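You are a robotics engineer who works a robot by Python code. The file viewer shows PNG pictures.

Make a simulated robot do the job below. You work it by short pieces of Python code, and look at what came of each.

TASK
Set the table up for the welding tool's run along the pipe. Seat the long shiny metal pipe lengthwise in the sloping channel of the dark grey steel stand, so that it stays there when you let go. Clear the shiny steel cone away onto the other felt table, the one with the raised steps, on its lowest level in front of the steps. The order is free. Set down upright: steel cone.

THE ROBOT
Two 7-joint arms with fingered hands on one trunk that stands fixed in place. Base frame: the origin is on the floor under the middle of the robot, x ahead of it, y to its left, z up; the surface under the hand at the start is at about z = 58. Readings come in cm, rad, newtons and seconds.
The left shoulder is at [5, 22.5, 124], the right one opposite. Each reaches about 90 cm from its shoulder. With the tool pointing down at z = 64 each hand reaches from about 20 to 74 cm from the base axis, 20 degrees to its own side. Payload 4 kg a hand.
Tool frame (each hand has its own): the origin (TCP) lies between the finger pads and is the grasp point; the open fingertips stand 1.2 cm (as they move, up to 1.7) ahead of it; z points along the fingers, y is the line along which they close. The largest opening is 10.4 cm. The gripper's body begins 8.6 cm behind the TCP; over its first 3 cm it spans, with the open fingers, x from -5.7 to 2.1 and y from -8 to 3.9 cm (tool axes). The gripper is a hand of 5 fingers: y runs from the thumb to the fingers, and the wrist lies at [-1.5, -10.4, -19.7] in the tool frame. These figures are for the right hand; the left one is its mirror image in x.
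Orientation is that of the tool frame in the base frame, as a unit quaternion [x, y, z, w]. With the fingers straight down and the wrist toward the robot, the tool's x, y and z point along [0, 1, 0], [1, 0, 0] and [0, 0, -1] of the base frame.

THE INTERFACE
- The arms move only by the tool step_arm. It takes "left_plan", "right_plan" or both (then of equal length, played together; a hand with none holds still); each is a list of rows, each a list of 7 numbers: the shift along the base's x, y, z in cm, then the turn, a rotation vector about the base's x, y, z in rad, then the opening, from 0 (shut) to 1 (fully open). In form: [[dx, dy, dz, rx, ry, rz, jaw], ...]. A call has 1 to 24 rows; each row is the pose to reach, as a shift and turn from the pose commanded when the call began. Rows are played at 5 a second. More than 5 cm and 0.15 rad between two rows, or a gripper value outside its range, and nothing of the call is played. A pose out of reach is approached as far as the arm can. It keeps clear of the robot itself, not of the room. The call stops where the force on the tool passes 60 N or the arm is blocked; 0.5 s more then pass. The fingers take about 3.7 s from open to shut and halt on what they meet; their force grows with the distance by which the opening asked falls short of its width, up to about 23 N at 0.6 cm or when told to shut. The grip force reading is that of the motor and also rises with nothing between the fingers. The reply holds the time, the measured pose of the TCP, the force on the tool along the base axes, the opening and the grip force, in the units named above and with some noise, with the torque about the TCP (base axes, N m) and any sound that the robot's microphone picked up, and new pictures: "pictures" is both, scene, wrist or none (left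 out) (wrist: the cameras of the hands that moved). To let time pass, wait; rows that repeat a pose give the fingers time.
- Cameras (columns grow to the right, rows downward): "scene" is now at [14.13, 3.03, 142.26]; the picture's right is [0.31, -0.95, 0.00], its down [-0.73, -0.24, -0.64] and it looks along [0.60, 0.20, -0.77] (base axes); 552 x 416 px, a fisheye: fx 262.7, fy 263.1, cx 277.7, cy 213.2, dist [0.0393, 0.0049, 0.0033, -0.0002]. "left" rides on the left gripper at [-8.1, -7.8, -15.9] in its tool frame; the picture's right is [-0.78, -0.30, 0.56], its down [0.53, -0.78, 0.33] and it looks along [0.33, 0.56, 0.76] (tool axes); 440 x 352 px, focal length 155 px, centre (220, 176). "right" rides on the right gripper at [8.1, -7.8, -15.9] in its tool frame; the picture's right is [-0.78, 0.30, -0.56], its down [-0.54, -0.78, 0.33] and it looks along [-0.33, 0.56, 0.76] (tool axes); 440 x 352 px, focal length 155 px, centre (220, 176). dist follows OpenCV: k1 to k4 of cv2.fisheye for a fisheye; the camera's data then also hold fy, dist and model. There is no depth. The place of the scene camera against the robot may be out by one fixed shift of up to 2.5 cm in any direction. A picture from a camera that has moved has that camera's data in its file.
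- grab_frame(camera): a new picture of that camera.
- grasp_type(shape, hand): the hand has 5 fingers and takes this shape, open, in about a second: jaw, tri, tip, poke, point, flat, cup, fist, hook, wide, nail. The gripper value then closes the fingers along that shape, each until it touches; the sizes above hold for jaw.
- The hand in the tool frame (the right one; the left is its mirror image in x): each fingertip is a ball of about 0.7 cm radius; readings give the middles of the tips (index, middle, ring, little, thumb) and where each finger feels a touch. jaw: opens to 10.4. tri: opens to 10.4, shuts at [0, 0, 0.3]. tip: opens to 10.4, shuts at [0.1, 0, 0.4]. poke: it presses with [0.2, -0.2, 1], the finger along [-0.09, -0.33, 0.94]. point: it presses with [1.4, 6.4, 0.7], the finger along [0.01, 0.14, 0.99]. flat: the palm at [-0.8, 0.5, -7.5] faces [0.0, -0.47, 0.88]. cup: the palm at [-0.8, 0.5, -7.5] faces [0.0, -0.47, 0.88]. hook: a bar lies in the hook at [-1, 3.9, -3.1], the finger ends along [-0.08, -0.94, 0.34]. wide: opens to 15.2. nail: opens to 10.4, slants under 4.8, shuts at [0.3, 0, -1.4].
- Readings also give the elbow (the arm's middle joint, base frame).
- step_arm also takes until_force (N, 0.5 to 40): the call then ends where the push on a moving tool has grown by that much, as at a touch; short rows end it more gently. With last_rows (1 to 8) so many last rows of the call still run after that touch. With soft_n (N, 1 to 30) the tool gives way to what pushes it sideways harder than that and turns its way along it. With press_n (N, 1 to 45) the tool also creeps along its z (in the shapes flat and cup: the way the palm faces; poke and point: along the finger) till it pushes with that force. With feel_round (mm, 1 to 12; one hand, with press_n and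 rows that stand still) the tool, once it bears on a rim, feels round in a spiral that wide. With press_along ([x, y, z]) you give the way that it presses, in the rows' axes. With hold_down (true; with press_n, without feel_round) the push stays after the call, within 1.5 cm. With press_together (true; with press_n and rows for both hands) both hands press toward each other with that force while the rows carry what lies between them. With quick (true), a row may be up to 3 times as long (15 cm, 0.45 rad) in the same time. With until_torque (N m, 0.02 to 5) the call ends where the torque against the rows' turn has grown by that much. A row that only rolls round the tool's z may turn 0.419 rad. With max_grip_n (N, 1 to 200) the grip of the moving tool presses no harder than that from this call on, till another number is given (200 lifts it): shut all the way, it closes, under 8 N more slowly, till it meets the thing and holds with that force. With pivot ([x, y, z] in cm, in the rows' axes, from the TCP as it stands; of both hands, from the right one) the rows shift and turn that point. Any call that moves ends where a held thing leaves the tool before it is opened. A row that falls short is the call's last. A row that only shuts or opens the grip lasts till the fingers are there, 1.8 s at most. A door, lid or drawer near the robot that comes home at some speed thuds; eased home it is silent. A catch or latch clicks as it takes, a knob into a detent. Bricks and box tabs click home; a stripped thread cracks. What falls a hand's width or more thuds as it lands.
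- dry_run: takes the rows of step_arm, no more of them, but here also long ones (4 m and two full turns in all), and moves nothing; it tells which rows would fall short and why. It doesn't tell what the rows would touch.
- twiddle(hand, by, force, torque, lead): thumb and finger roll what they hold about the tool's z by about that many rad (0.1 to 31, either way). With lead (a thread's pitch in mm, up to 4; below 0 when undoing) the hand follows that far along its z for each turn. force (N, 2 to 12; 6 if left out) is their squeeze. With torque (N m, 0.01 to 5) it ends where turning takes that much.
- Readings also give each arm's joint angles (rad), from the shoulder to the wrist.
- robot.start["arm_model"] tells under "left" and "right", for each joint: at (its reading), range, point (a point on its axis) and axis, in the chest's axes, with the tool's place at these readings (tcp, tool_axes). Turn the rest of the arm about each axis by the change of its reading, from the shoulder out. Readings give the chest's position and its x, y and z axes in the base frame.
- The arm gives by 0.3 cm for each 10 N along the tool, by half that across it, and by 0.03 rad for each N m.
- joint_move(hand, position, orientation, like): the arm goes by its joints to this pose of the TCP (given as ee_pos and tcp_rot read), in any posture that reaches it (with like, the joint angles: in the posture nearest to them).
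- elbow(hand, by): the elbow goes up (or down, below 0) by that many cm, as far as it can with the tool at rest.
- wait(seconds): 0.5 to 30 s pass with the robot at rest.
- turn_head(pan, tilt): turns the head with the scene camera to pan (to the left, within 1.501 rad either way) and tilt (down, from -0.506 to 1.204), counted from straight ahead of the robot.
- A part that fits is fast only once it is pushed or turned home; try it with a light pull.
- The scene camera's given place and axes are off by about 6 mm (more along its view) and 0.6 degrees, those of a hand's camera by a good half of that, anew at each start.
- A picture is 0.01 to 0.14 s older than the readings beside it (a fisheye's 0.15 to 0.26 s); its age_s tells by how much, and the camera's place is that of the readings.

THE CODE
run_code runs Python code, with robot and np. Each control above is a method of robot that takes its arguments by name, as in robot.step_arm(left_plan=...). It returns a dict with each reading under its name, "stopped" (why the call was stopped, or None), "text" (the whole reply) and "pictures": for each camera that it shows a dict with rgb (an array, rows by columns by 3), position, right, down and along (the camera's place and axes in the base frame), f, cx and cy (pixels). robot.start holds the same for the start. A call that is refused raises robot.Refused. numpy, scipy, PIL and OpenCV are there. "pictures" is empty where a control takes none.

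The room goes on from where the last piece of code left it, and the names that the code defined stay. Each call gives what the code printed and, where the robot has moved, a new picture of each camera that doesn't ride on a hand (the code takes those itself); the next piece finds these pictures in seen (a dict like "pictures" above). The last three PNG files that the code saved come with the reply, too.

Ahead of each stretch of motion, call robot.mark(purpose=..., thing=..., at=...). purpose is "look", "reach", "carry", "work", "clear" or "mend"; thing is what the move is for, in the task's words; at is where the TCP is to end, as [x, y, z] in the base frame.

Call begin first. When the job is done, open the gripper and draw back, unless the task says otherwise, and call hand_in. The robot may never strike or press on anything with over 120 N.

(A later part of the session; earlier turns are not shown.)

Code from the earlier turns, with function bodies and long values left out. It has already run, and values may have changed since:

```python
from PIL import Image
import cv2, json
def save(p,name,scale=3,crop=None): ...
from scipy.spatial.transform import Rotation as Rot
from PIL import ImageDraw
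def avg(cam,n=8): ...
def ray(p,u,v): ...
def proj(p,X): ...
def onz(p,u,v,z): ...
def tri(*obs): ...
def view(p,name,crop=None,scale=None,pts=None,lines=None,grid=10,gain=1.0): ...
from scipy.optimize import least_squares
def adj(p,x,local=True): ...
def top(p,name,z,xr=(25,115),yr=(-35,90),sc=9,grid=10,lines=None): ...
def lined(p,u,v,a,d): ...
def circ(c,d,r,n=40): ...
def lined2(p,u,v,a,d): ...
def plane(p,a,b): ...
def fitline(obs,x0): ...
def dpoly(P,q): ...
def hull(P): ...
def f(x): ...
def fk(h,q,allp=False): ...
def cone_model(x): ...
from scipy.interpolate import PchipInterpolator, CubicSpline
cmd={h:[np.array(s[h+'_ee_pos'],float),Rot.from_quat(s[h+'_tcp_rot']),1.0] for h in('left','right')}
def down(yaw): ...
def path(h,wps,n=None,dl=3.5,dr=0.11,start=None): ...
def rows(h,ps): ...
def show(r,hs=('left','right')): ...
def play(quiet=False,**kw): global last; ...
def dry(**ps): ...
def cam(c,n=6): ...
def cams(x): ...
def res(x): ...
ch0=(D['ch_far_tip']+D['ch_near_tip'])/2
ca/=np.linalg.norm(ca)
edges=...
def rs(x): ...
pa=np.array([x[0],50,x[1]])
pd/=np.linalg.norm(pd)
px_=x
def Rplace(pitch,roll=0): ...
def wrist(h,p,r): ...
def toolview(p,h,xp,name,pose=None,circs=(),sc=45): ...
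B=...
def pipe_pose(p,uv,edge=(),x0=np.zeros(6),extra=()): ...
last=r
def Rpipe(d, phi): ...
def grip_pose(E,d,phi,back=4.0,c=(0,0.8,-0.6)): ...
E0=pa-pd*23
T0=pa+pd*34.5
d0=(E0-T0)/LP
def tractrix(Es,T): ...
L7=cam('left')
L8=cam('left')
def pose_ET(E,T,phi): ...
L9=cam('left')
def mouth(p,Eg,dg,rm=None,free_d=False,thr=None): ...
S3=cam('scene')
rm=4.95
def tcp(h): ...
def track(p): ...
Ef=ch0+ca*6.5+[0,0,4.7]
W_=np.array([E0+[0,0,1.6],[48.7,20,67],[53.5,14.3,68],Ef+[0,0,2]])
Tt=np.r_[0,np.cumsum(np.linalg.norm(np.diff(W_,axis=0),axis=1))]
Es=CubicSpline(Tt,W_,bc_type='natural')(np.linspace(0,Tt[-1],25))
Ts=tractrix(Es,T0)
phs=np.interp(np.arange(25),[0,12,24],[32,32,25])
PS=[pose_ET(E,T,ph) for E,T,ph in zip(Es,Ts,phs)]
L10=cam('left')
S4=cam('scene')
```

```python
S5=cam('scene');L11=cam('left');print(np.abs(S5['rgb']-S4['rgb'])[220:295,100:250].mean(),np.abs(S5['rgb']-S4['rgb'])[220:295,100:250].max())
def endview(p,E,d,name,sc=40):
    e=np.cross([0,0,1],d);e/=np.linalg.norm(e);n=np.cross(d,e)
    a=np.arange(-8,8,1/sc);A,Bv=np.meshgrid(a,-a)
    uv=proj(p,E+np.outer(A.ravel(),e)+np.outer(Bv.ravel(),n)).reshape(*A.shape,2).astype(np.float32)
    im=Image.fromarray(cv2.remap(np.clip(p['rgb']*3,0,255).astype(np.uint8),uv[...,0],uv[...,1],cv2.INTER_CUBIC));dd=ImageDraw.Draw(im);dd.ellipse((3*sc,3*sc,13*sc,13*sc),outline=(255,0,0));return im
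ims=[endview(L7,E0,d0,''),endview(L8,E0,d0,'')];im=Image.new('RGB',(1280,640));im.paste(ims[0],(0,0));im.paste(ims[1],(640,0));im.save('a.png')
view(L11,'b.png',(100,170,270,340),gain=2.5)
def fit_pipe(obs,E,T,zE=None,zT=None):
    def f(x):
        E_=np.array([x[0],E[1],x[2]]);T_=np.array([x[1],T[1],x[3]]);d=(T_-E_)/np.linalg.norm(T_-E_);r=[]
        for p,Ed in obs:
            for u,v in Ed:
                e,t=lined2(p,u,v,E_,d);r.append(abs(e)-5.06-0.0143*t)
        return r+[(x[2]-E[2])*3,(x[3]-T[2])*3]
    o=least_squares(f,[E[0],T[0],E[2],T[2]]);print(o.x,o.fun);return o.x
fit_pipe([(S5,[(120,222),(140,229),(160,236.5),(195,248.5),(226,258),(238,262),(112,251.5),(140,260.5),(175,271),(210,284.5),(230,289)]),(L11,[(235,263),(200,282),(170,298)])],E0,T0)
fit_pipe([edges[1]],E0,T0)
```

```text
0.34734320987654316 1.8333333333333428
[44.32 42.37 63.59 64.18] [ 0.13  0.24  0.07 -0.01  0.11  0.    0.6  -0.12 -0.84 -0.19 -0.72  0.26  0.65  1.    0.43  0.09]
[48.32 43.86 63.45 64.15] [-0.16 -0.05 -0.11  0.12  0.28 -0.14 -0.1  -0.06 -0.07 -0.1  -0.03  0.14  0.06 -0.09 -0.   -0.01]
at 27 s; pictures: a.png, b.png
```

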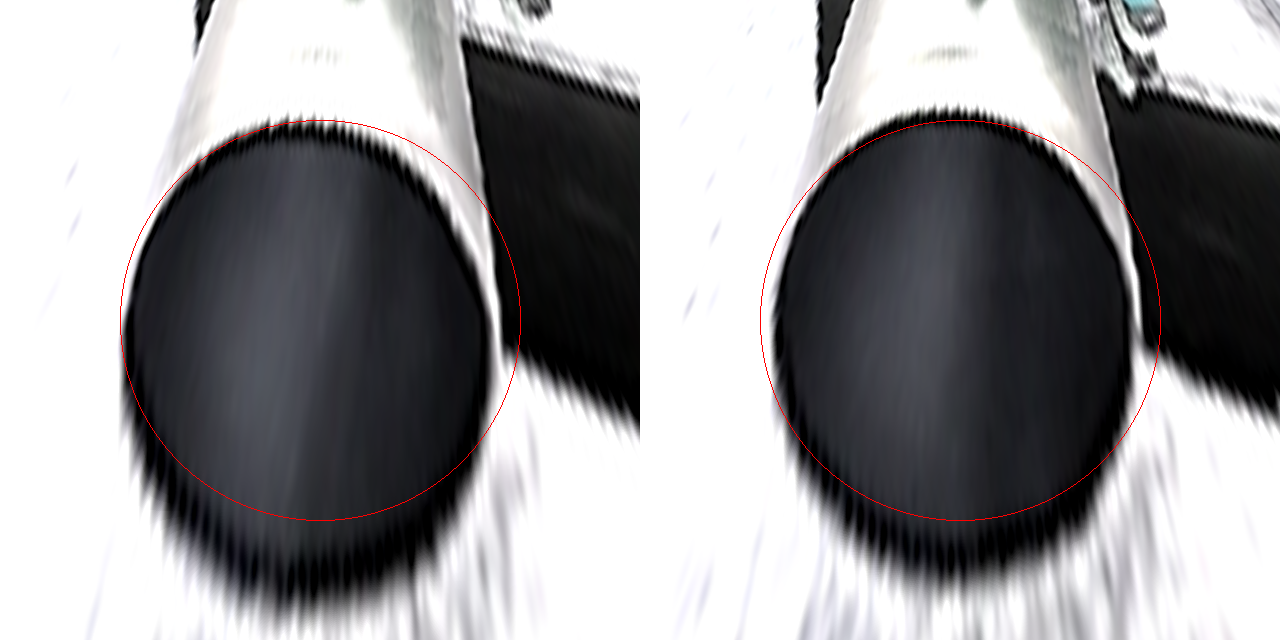

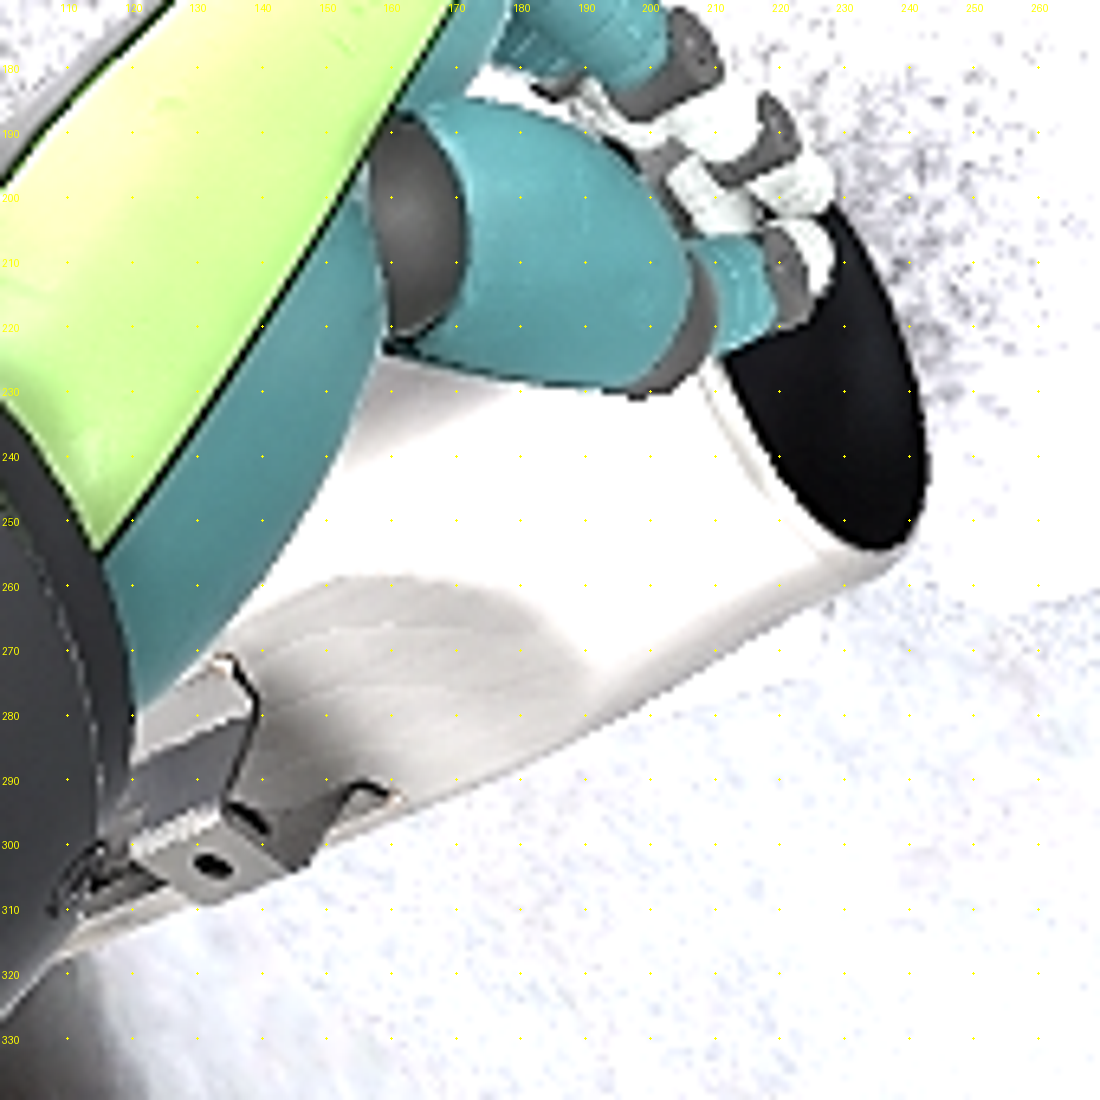

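```python
E1=np.array([44.3,27.1,63.7]);T1=np.array([42.4,84.4,64.15]);d1=(E1-T1)/np.linalg.norm(E1-T1)
def Rhook(d,phi=20,dyaw=0):
    yaw=np.arctan2(d[1],d[0])+np.radians(dyaw-90);return Rpipe(np.array([np.cos(yaw),np.sin(yaw),0]),phi)
Rh=Rhook(d1)
hv=np.array([43.0,26.0,75.0])
robot.mark(purpose='mend',thing='long shiny metal pipe',at=[43,31,65])
wp=[([48,23,70.5],Rhook(d1,29,80),0.3),([46.5,24,74.5],Rhook(d1,25,50),0.6),(hv,Rh,1)]
ps=path('left',wp,dr=0.115);print(len(ps));r=dry(left=ps)
if 'every row' in r['text']:
    r=play(left=ps,quiet=True);print(r['stopped'])
    r=robot.grasp_type(shape='hook',hand='left');last=r;show(r,('left',))
    L12=cam('left');view(L12,'b.png',grid=20,scale=2.8,lines=[circ(E1,d1,5.06)])
```

```text
15
every row is in reach
left fingertips at the last pose, as now bent (base frame): [[42.3, 25.7, 74.4], [44.0, 25.6, 74.4], [45.7, 22.1, 73.6], [47.2, 22.8, 75.2], [42.8, 26.8, 75.0]]
None
t 31.9 stopped: None
   left_ee_pos: [42.71, 25.79, 74.96]
   left_tcp_rot: [0.985, 0.017, -0.003, -0.172]
   left_wrist_force: [0.0, 0.1, 0.4]
   left_ft_torque: [-0.01, -0.01, -0.02]
   left_grip_width: 3.99
   left_finger_force: 0.0
   left_shape: hook
   left_fingertips: [[-0.82, 3.48, -1.64], [1.07, 3.85, -0.92], [2.86, 3.62, -1.34], [4.78, 2.46, -2.7], [-4.92, 4.94, -4.32]]
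   left_joint angles: [0.251, 0.623, -0.461, 1.696, 0.934, -1.501, -1.087]
   left_elbow: [13.86, 42.29, 96.78]
at 32 s; pictures: scene, b.png
```

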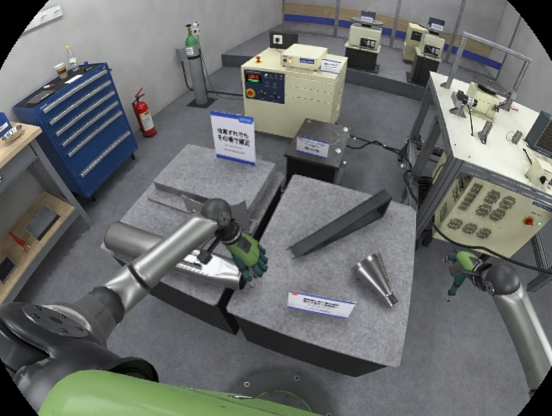

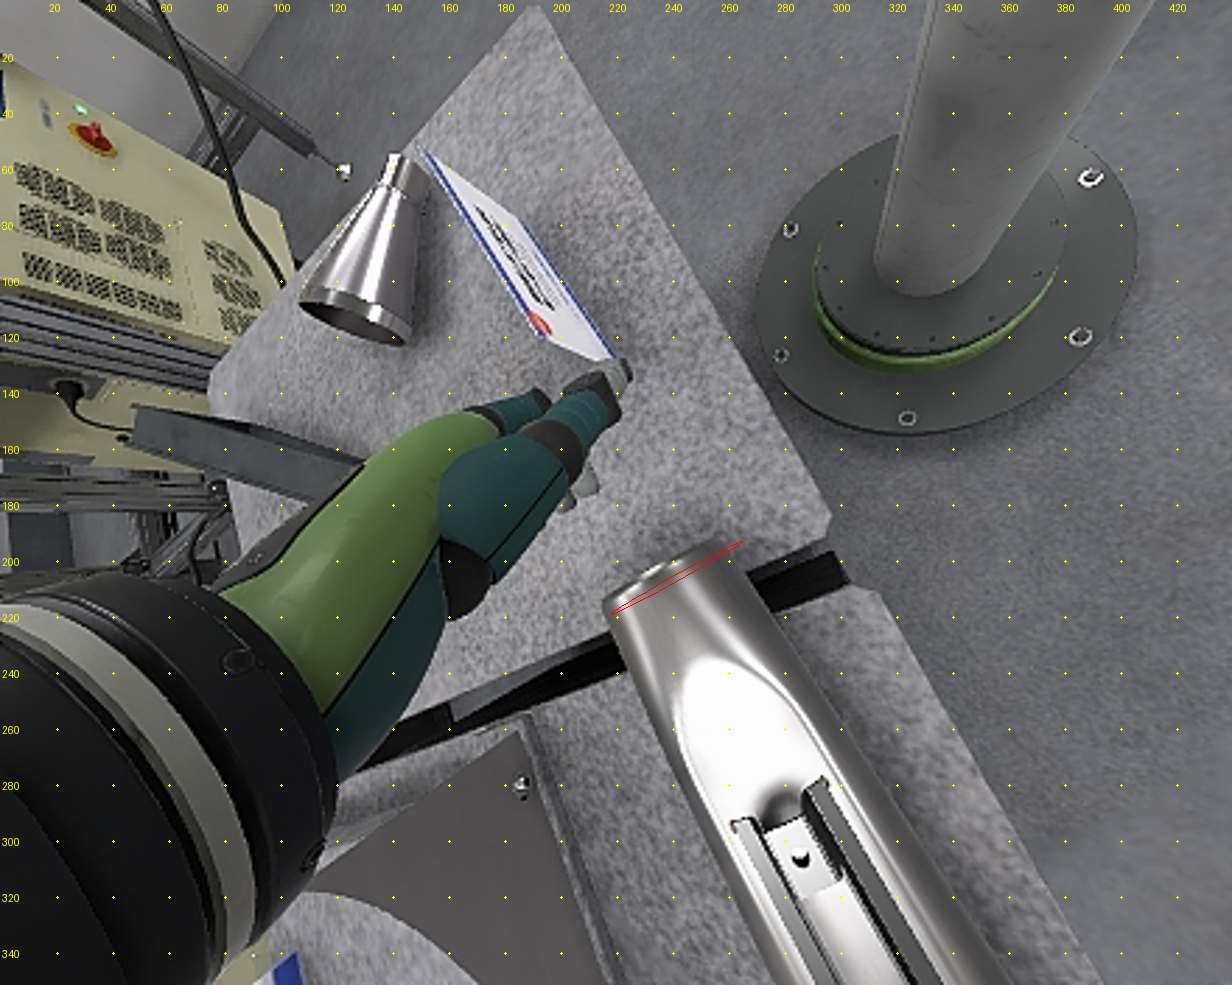

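```python
view(L12,'a.png',(200,175,380,352));view(L12,'b.png',(95,40,240,145))
view(S5,'r.png',(275,280,370,325),scale=10)
```

```text
at 32 s; pictures: a.png, b.png, r.png
```

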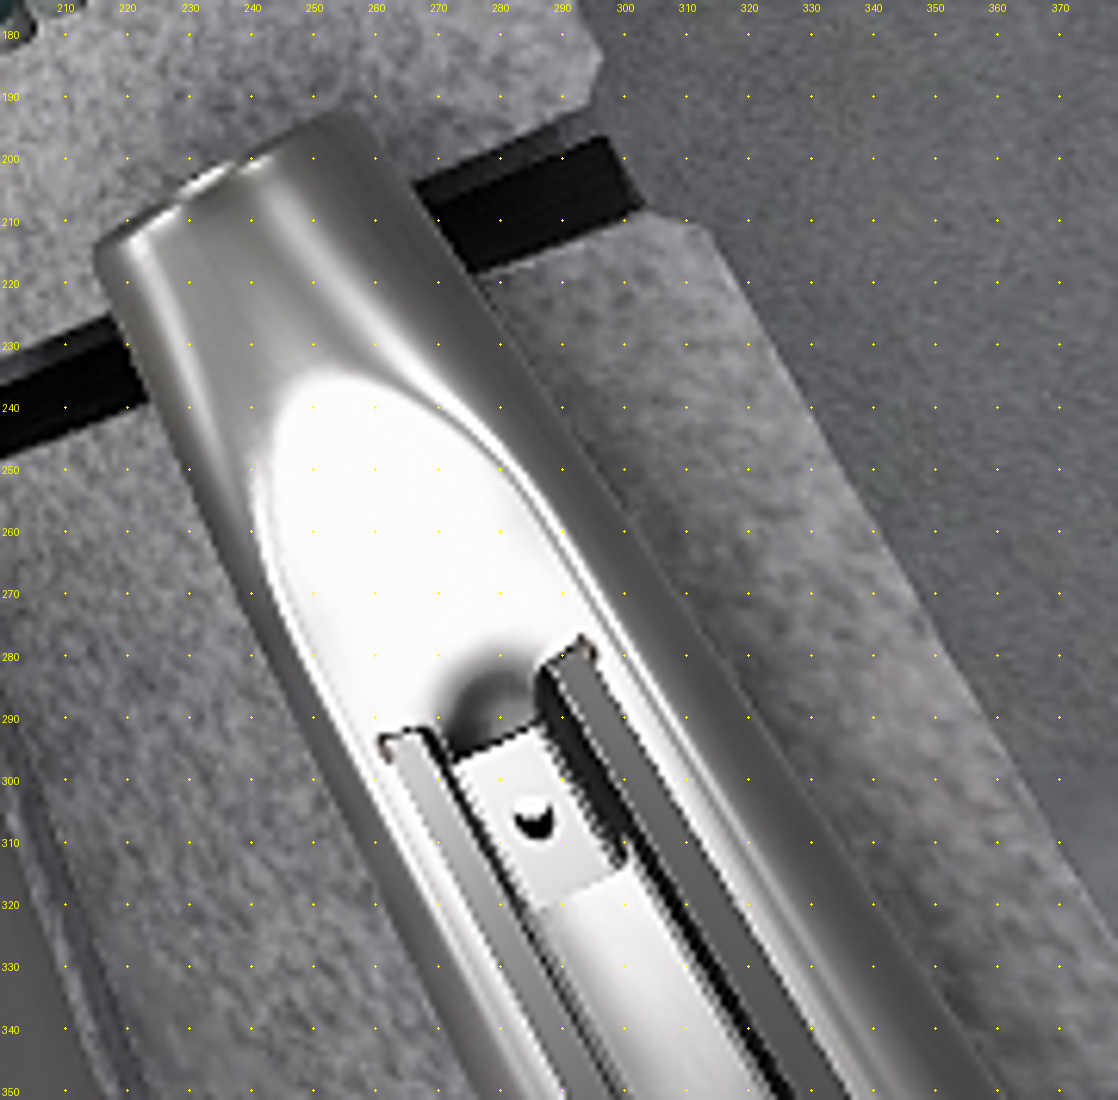

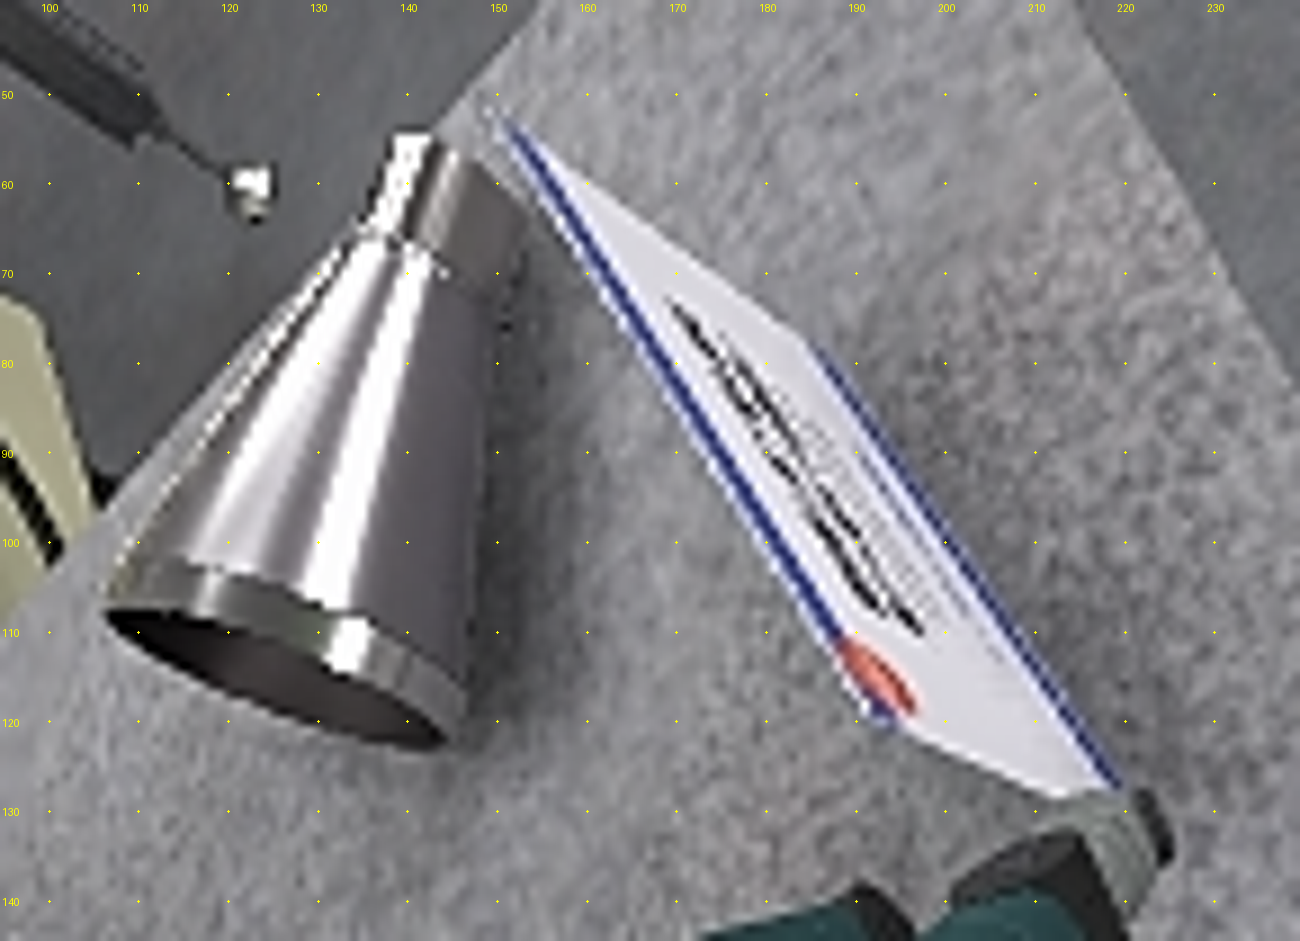

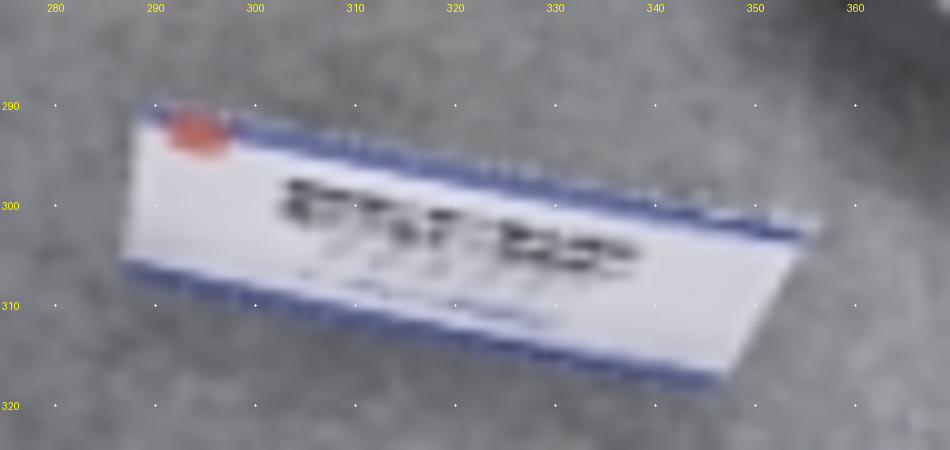

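```python
print('sign topL',tri((S5,288.3,289.5),(L12,192,120.5)),'topR',tri((S5,356.5,301.5),(L12,149,51)),'botR',tri((S5,347,318.3),(L12,186,77.5)),onz(S5,286.5,307.3,58),onz(L10,340,132,58.3))
B['w3']=np.array([49.85,40.55,68.5])
x=pipe_pose(L12,dict(hole2=(285.3,306.2),w2=(294,279),w3=(261.5,294.5)),edge=[(217.5,225),(235,264),(260,311),(280,347),(266,204),(290,238),(325,292),(360,345)],
  extra=[(S5,[(120,222),(140,229),(160,236.5),(195,248.5),(226,258),(238,262),(140,260.5),(210,284.5)])])
c=pa+pd*6;Rr=Rot.from_rotvec(x[3:]);E1=Rr.apply(pa-pd*23.4-c)+c+x[:3];T1=Rr.apply(pa+pd*34.7-c)+c+x[:3];print(E1,T1)
print(onz(L12,235.5,202,64),onz(L12,235.5,200.5,68.3))
for dy in (0.2,0.4,0.6):
    print(dy,[mouth(p,E0+[0,-dy,0],d0,None) for p in (L7,L8)])
print(mouth(L8,E0,d0,4.5,free_d=True),mouth(L7,E0,d0,4.5,free_d=True))
```

```text
sign topL (array([42.82, 10.26, 70.35]), array([0.02, 0.02])) topR (array([ 44.58, -10.27,  70.33]), array([0.24, 0.24])) botR (array([ 42.85, -10.3 ,  59.3 ]), array([0.11, 0.11])) [41.5  10.05 58.  ] [47.63  6.76 58.3 ]
[-2.6  -0.53  0.22] [ 2.51 -9.58 -1.48] [-0.64 -0.35  0.77  0.7   0.56 -0.63  0.9   1.72  0.3  -1.1  -1.04  0.05 -0.13  0.02  0.38  0.48 -0.45 -1.19 -1.08 -1.64 -0.25  0.83]
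[45.17 26.12 62.83] [41.84 84.07 65.34]
[44.84 25.92 64.  ] [43.17 25.98 68.3 ]
0.2 [(array([-0.46,  0.06,  4.97]), np.float64(1.164455052088832)), (array([-0.27,  0.16,  4.96]), np.float64(1.3464039715014562))]
0.4 [(array([-0.46,  0.26,  4.97]), np.float64(1.164450203650594)), (array([-0.27,  0.36,  4.96]), np.float64(1.3463354021645049))]
0.6 [(array([-0.46,  0.46,  4.97]), np.float64(1.1644334010279087)), (array([-0.27,  0.56,  4.96]), np.float64(1.3463187077061902))]
(array([-0.21, -0.  , -0.2 , -0.02,  0.06]), np.float64(0.17019402350635876)) (array([-0.34, -0.12, -0.19, -0.02,  0.06]), np.float64(0.16352378021445124))
at 32 s; pictures: none, as the robot has not moved
```

```python
E1=np.array([44.8,26.0,63.3]);T1=np.array([42.2,84.0,64.15]);d1=(E1-T1)/np.linalg.norm(E1-T1);LP=58.0
def sync(h):
    P,Rr=tcp(h);print('sync',P-cmd[h][0],(Rr*cmd[h][1].inv()).as_rotvec().round(3).tolist());cmd[h][0]=P;cmd[h][1]=Rr
sync('left')
def hook_pose(E,d,f,h,x=2.3,phi=20,dyaw=0):
    dh=np.array([d[0],d[1],0]);dh/=np.linalg.norm(dh);dh=Rot.from_rotvec([0,0,np.radians(dyaw)]).apply(dh);e=np.cross([0,0,1],dh)
    return E-x*e-f*dh-h*np.array([0,0,1.]),Rhook(d,phi,dyaw)
a_=hook_pose(E1,d1,0.8,-0.3);b_=hook_pose(E1,d1,6.0,-0.3)
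robot.mark(purpose='reach',thing='long shiny metal pipe',at=list(map(float,b_[0])))
r=play(left=path('left',[(a_[0]+[0,-.4,2],a_[1],1),(a_[0]+[0,.5,0],a_[1],1)],dl=2.5),quiet=True);print(r['stopped'],r['left_wrist_force'],r['left_ee_pos'])
r=play(left=path('left',[(*b_,1)],dl=0.5),until_force=3)
L13=cam('left');view(L13,'b.png',grid=20,scale=2.8,lines=[circ(E1,d1,5.06)])
```

```text
sync [-0.29 -0.21 -0.04] [-0.003, -0.0, 0.001]
None [-0.2, -0.1, 0.8] [42.51, 27.39, 63.62]
t 36.1 stopped: stopped in row 10 (left hand): the force on the tool changed by as much as was asked; the commanded pose now lies on the row's line, as far along as the tool got
   left_ee_pos: [42.27, 31.59, 63.94]
   left_tcp_rot: [0.984, 0.018, -0.002, -0.176]
   left_wrist_force: [-0.5, -2.4, 0.9]
   left_ft_torque: [0.07, -0.01, -0.11]
   left_grip_width: 3.99
   left_finger_force: 0.1
   left_shape: hook
   left_fingertips: [[-0.79, 3.31, -1.64], [1.03, 3.64, -1.1], [2.89, 3.09, -1.57], [4.73, 2.15, -3.05], [-5.02, 4.93, -4.21]]
   left_touch: [-, -, -, [4.87, 3.24, -5.9], -]
   left_joint angles: [0.206, 0.595, -0.469, 1.349, 0.941, -1.251, -1.367]
   left_elbow: [12.86, 41.43, 95.28]
   left joints allow a turn about the tool's z of: [2.269, -1.745]
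   stopped in row 10 (left hand): the force on the tool changed by as much as was asked; the commanded pose now lies on the row's line, as far along as the tool got
at 36 s; pictures: scene, b.png
```

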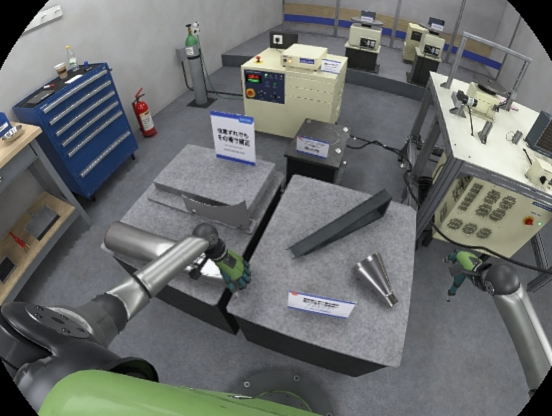

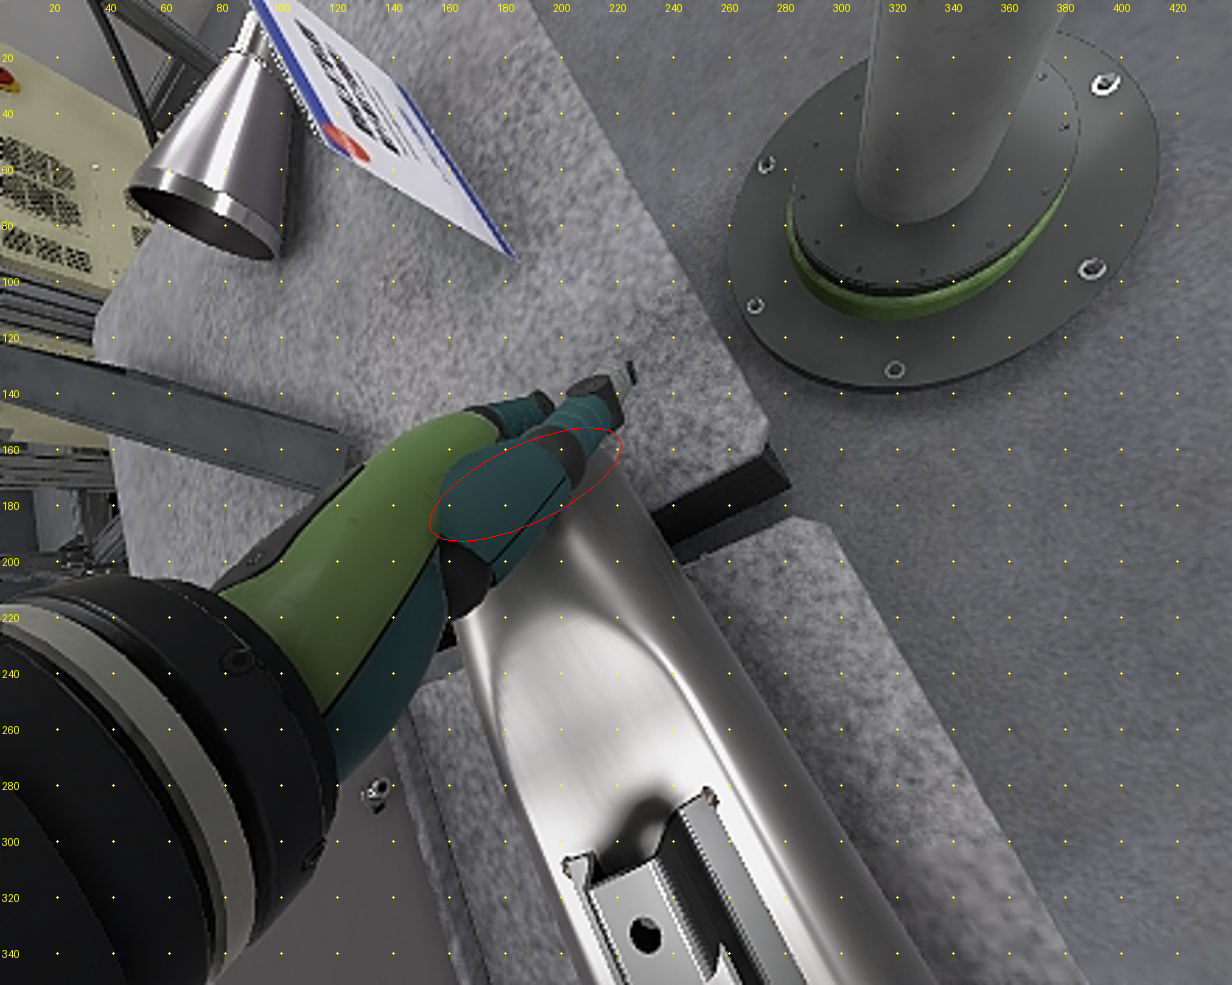

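```python
robot.mark(purpose='carry',thing='long shiny metal pipe',at=[50,32,68])
p_,R_,_=cmd['left']
r=play(left=[(p_+np.array(v),R_,1.0) for v in([0,.1,.5],[0,.4,1.0],[0,.7,1.5],[0,.8,2.0],[0,.8,2.6],[0,.8,3.2],[0,.85,3.8])])
L14=cam('left');view(L14,'b.png',(150,110,330,352));view(L13,'a.png',(150,110,330,352))
```

```text
t 38.0 stopped: None
   left_ee_pos: [42.33, 32.44, 67.42]
   left_tcp_rot: [0.983, 0.019, -0.008, -0.183]
   left_wrist_force: [0.1, -1.0, -10.4]
   left_ft_torque: [0.54, 0.3, -0.2]
   left_grip_width: 3.98
   left_finger_force: 0.1
   left_shape: hook
   left_fingertips: [[-0.65, 3.15, -1.74], [1.03, 3.64, -1.1], [2.89, 3.09, -1.57], [4.6, 2.1, -3.01], [-5.02, 4.93, -4.21]]
   left_touch: [[-1.35, 4.04, -2.04], -, -, [5.29, 3.4, -3.92], -]
   left_joint angles: [0.204, 0.649, -0.454, 1.454, 0.953, -1.328, -1.302]
   left_elbow: [12.76, 42.98, 96.35]
   left joints allow a turn about the tool's z of: [2.443, -1.92]
at 38 s; pictures: scene, b.png, a.png
```

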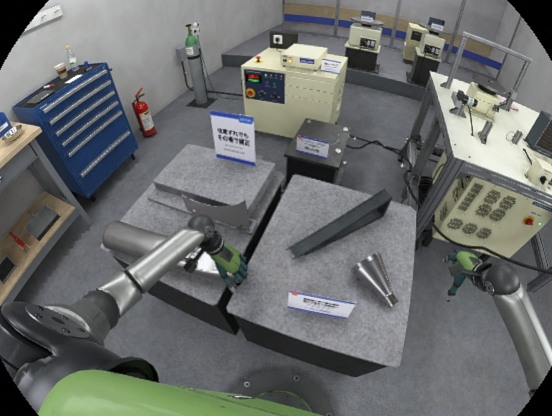

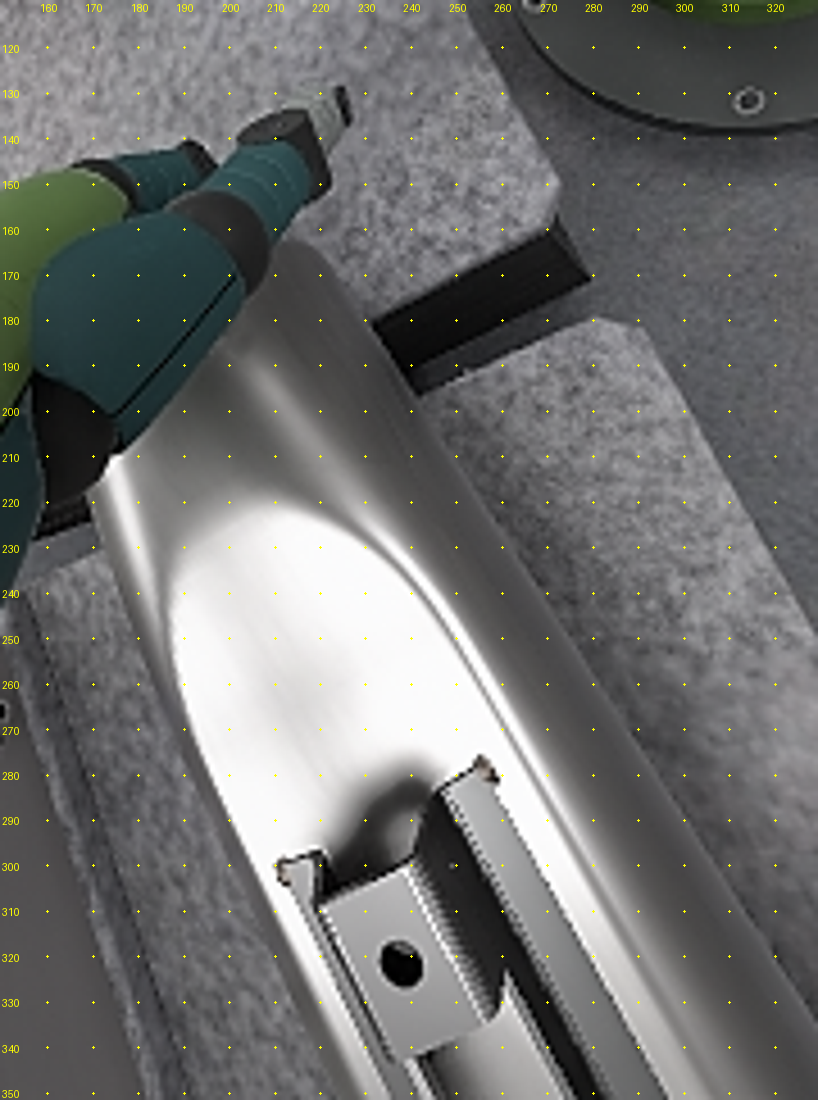

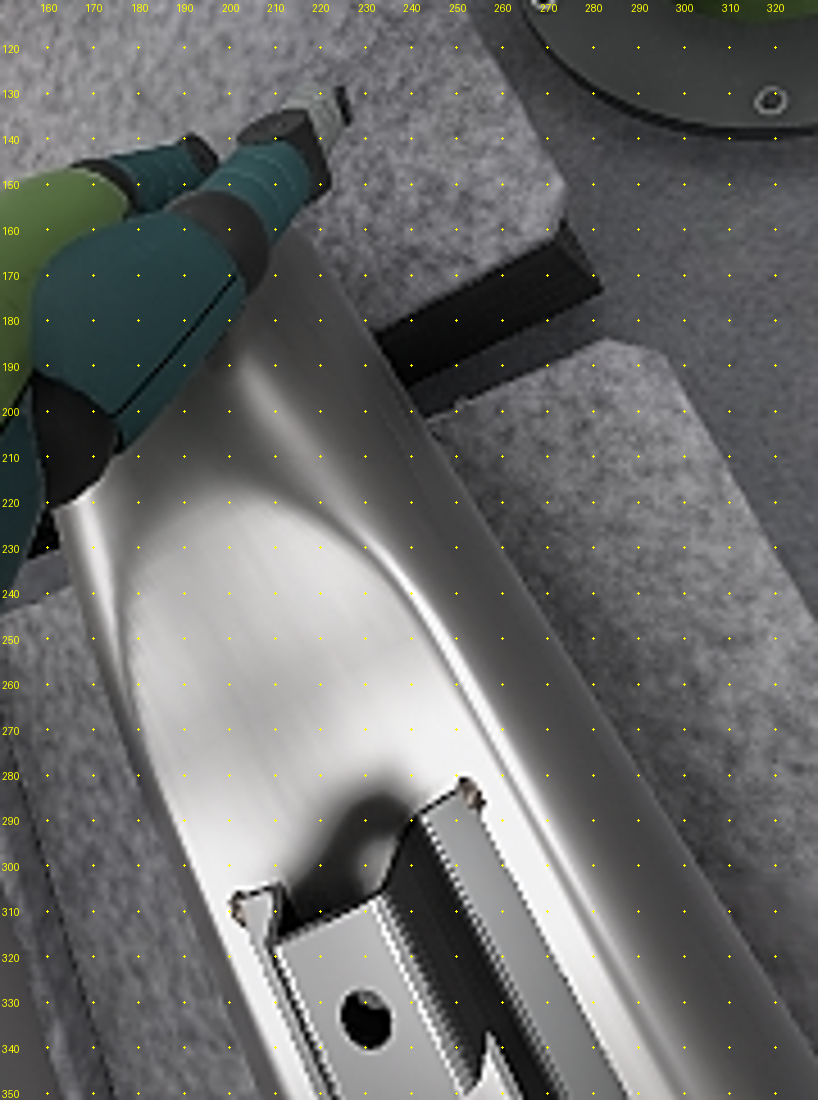

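```python
p_,R_,_=cmd['left'];dh=np.array([d1[0],d1[1],0])
r=play(left=[(p_+dh*v,R_,1.0) for v in(.3,.6,.9)])
L15=cam('left');view(L15,'b.png',(150,110,330,352))
```

```text
t 39.1 stopped: None
   left_ee_pos: [42.49, 31.9, 67.23]
   left_tcp_rot: [0.983, 0.021, -0.008, -0.183]
   left_wrist_force: [-0.1, 3.8, -11.0]
   left_ft_torque: [0.39, 0.31, 0.05]
   left_grip_width: 3.98
   left_finger_force: 0.0
   left_shape: hook
   left_fingertips: [[-0.78, 3.36, -1.6], [1.03, 3.64, -1.1], [2.89, 3.09, -1.57], [4.73, 2.01, -2.98], [-5.02, 4.93, -4.21]]
   left_touch: [[-1.3, 3.71, -1.89], -, -, [5.24, 2.87, -3.59], -]
   left_joint angles: [0.209, 0.637, -0.461, 1.45, 0.944, -1.328, -1.29]
   left_elbow: [12.64, 42.37, 96.7]
   left joints allow a turn about the tool's z of: [2.443, -1.92]
at 39 s; pictures: scene, b.png
```

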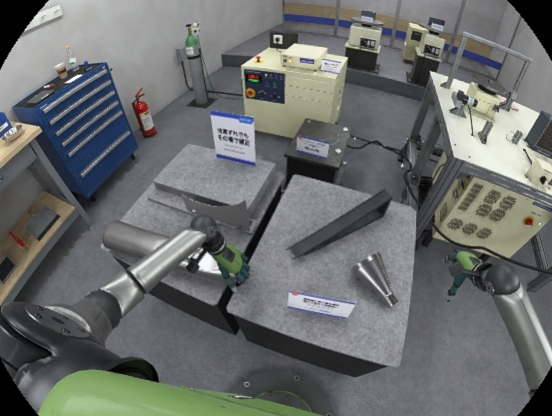

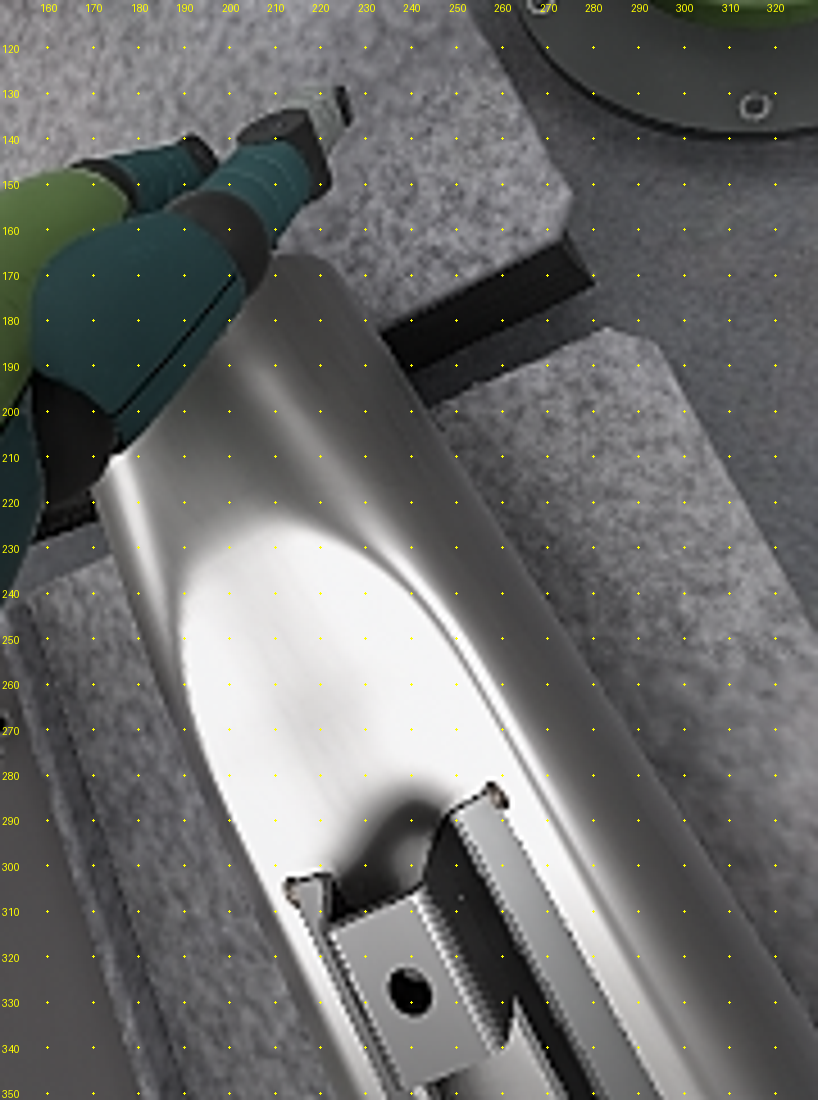

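```python
p_,R_,_=cmd['left'];pv=np.array([2.3,3.2,-2.5]);Pw=p_+R_.apply(pv)
ps=[]
for ph,ax in[(22,-.4),(25,-.8),(28,-1.1),(31,-1.2),(33,-1.2)]:
    Rn=Rhook(d1,ph);ps.append((Pw+dh*ax-Rn.apply(pv),Rn,1.0))
r=play(left=ps)
L16=cam('left')
p_,R_,_=cmd['left']
r=play(left=[(p_+dh*v,R_,1.0) for v in(.3,.6,.9,1.2)])
L17=cam('left')
view(L16,'a.png',(150,170,330,352),scale=5);view(L17,'b.png',(150,170,330,352),scale=5)
```

```text
t 40.6 stopped: None
   left_ee_pos: [42.27, 32.89, 68.08]
   left_tcp_rot: [0.958, 0.023, -0.01, -0.287]
   left_wrist_force: [-0.4, -4.4, -12.1]
   left_ft_torque: [0.41, 0.28, -0.05]
   left_grip_width: 3.99
   left_finger_force: 0.0
   left_shape: hook
   left_fingertips: [[-0.75, 3.25, -1.68], [1.03, 3.64, -1.1], [2.89, 3.09, -1.57], [4.67, 2.21, -2.96], [-5.02, 4.93, -4.21]]
   left_touch: [[-1.25, 3.72, -2.04], -, -, [5.16, 2.51, -3.49], -]
   left_joint angles: [0.244, 0.635, -0.552, 1.515, 0.733, -1.408, -1.126]
   left_elbow: [13.67, 42.45, 96.4]
   left joints allow a turn about the tool's z of: [2.618, -2.443]
t 41.9 stopped: None
   left_ee_pos: [42.32, 32.02, 68.0]
   left_tcp_rot: [0.957, 0.024, -0.012, -0.289]
   left_wrist_force: [-0.6, 4.2, -11.2]
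   left_ft_torque: [0.41, 0.33, -0.01]
   left_grip_width: 3.97
   left_finger_force: 0.1
   left_shape: hook
   left_fingertips: [[-0.79, 3.25, -1.71], [1.03, 3.64, -1.1], [2.89, 3.09, -1.57], [4.67, 2.07, -3.01], [-5.02, 4.93, -4.21]]
   left_touch: [[-1.32, 3.47, -2.05], -, -, [5.07, 2.37, -3.42], -]
   left_joint angles: [0.255, 0.616, -0.564, 1.511, 0.716, -1.421, -1.108]
   left_elbow: [14.12, 41.91, 96.26]
   left joints allow a turn about the tool's z of: [2.618, -2.443]
at 42 s; pictures: scene, a.png, b.png
```

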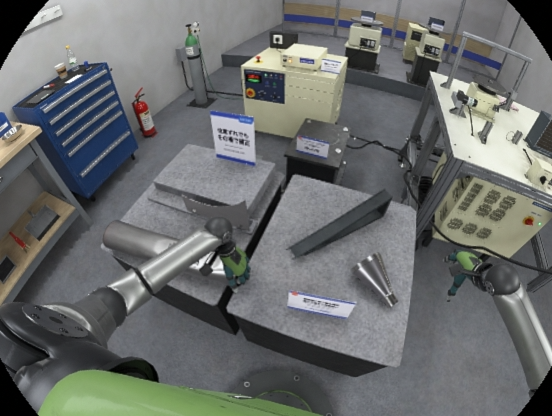

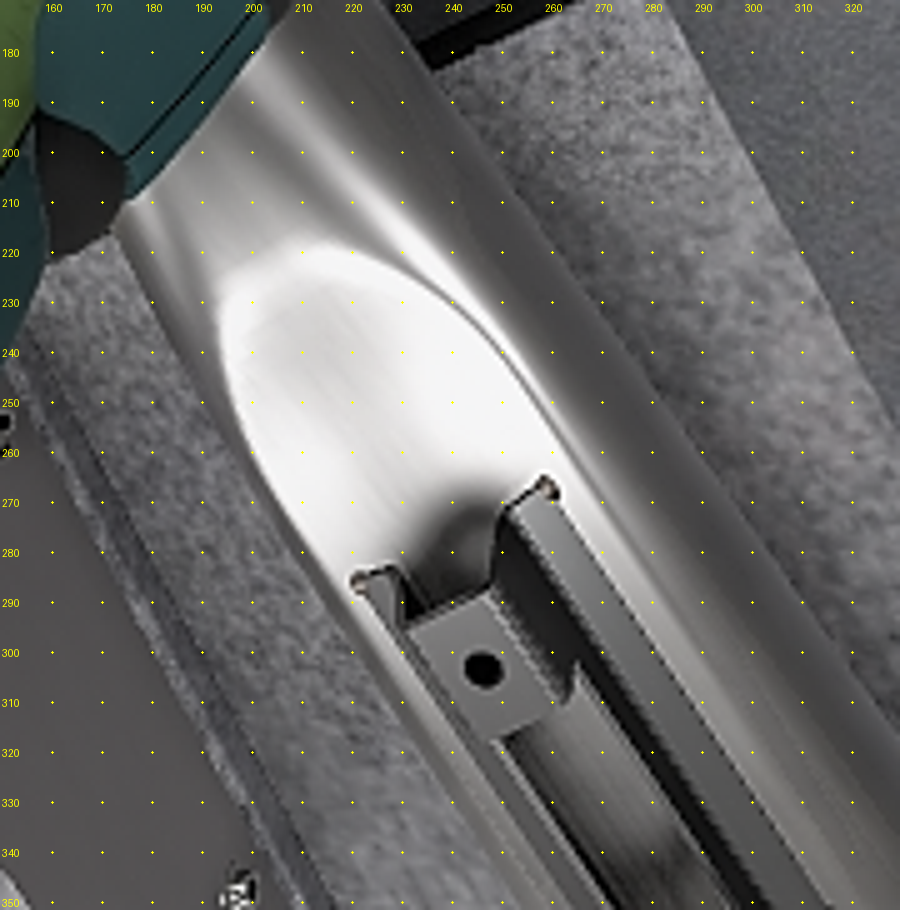

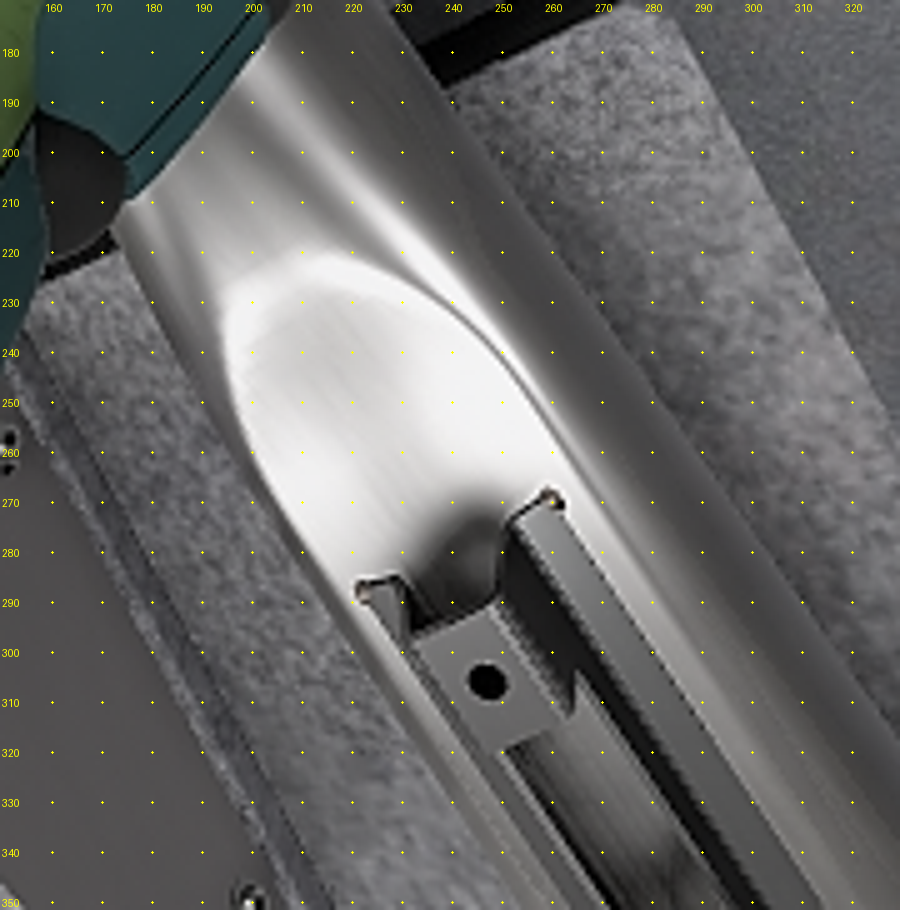

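```python
S6=cam('scene');view(S6,'a.png',(90,200,280,325))
x=pipe_pose(L17,dict(hole2=(247.1,305.8),w2=(260,269.3),w3=(222,288)),edge=[(172,217),(200,264),(225,307),(250,349),(235,184),(270,231),(300,271),(328,309)],x0=x)
c=pa+pd*6;Rr=Rot.from_rotvec(x[3:]);E2=Rr.apply(pa-pd*23.2-c)+c+x[:3];T2=Rr.apply(pa+pd*34.7-c)+c+x[:3];print(E2,T2)
P,Rt=tcp('left');print('pivot meas',P+Rt.apply(pv),'cmd',cmd['left'][0]+cmd['left'][1].apply(pv))
ti=P+Rt.apply([-0.78,3.25,-1.7]);tl=P+Rt.apply([4.67,2.12,-3.0]);print(ti,tl)
for Rin in(3.8,4.2):
    m=(ti+tl)/2;v=(tl-ti)[[0,2]];h=np.sqrt(Rin**2-(v@v)/4);v/=np.linalg.norm(v);print(Rin,m[[0,2]]+h*np.array([v[1],-v[0]]))
```

```text
[-3.04  0.06  2.96] [ 4.4  -8.29  0.73] [-0.71  0.11  0.57 -0.95 -0.16  1.1   0.06  0.25  0.65  0.79 -0.4   0.01  0.42  0.57]
[45.9  27.06 64.66] [40.25 84.52 68.97]
pivot meas [44.83 28.1  68.29] cmd [44.75 27.76 68.98]
[41.73 28.34 67.62] [47.18 28.85 69.28]
3.8 [45.19 66.04]
4.2 [45.35 65.5 ]
at 42 s; pictures: a.png
```

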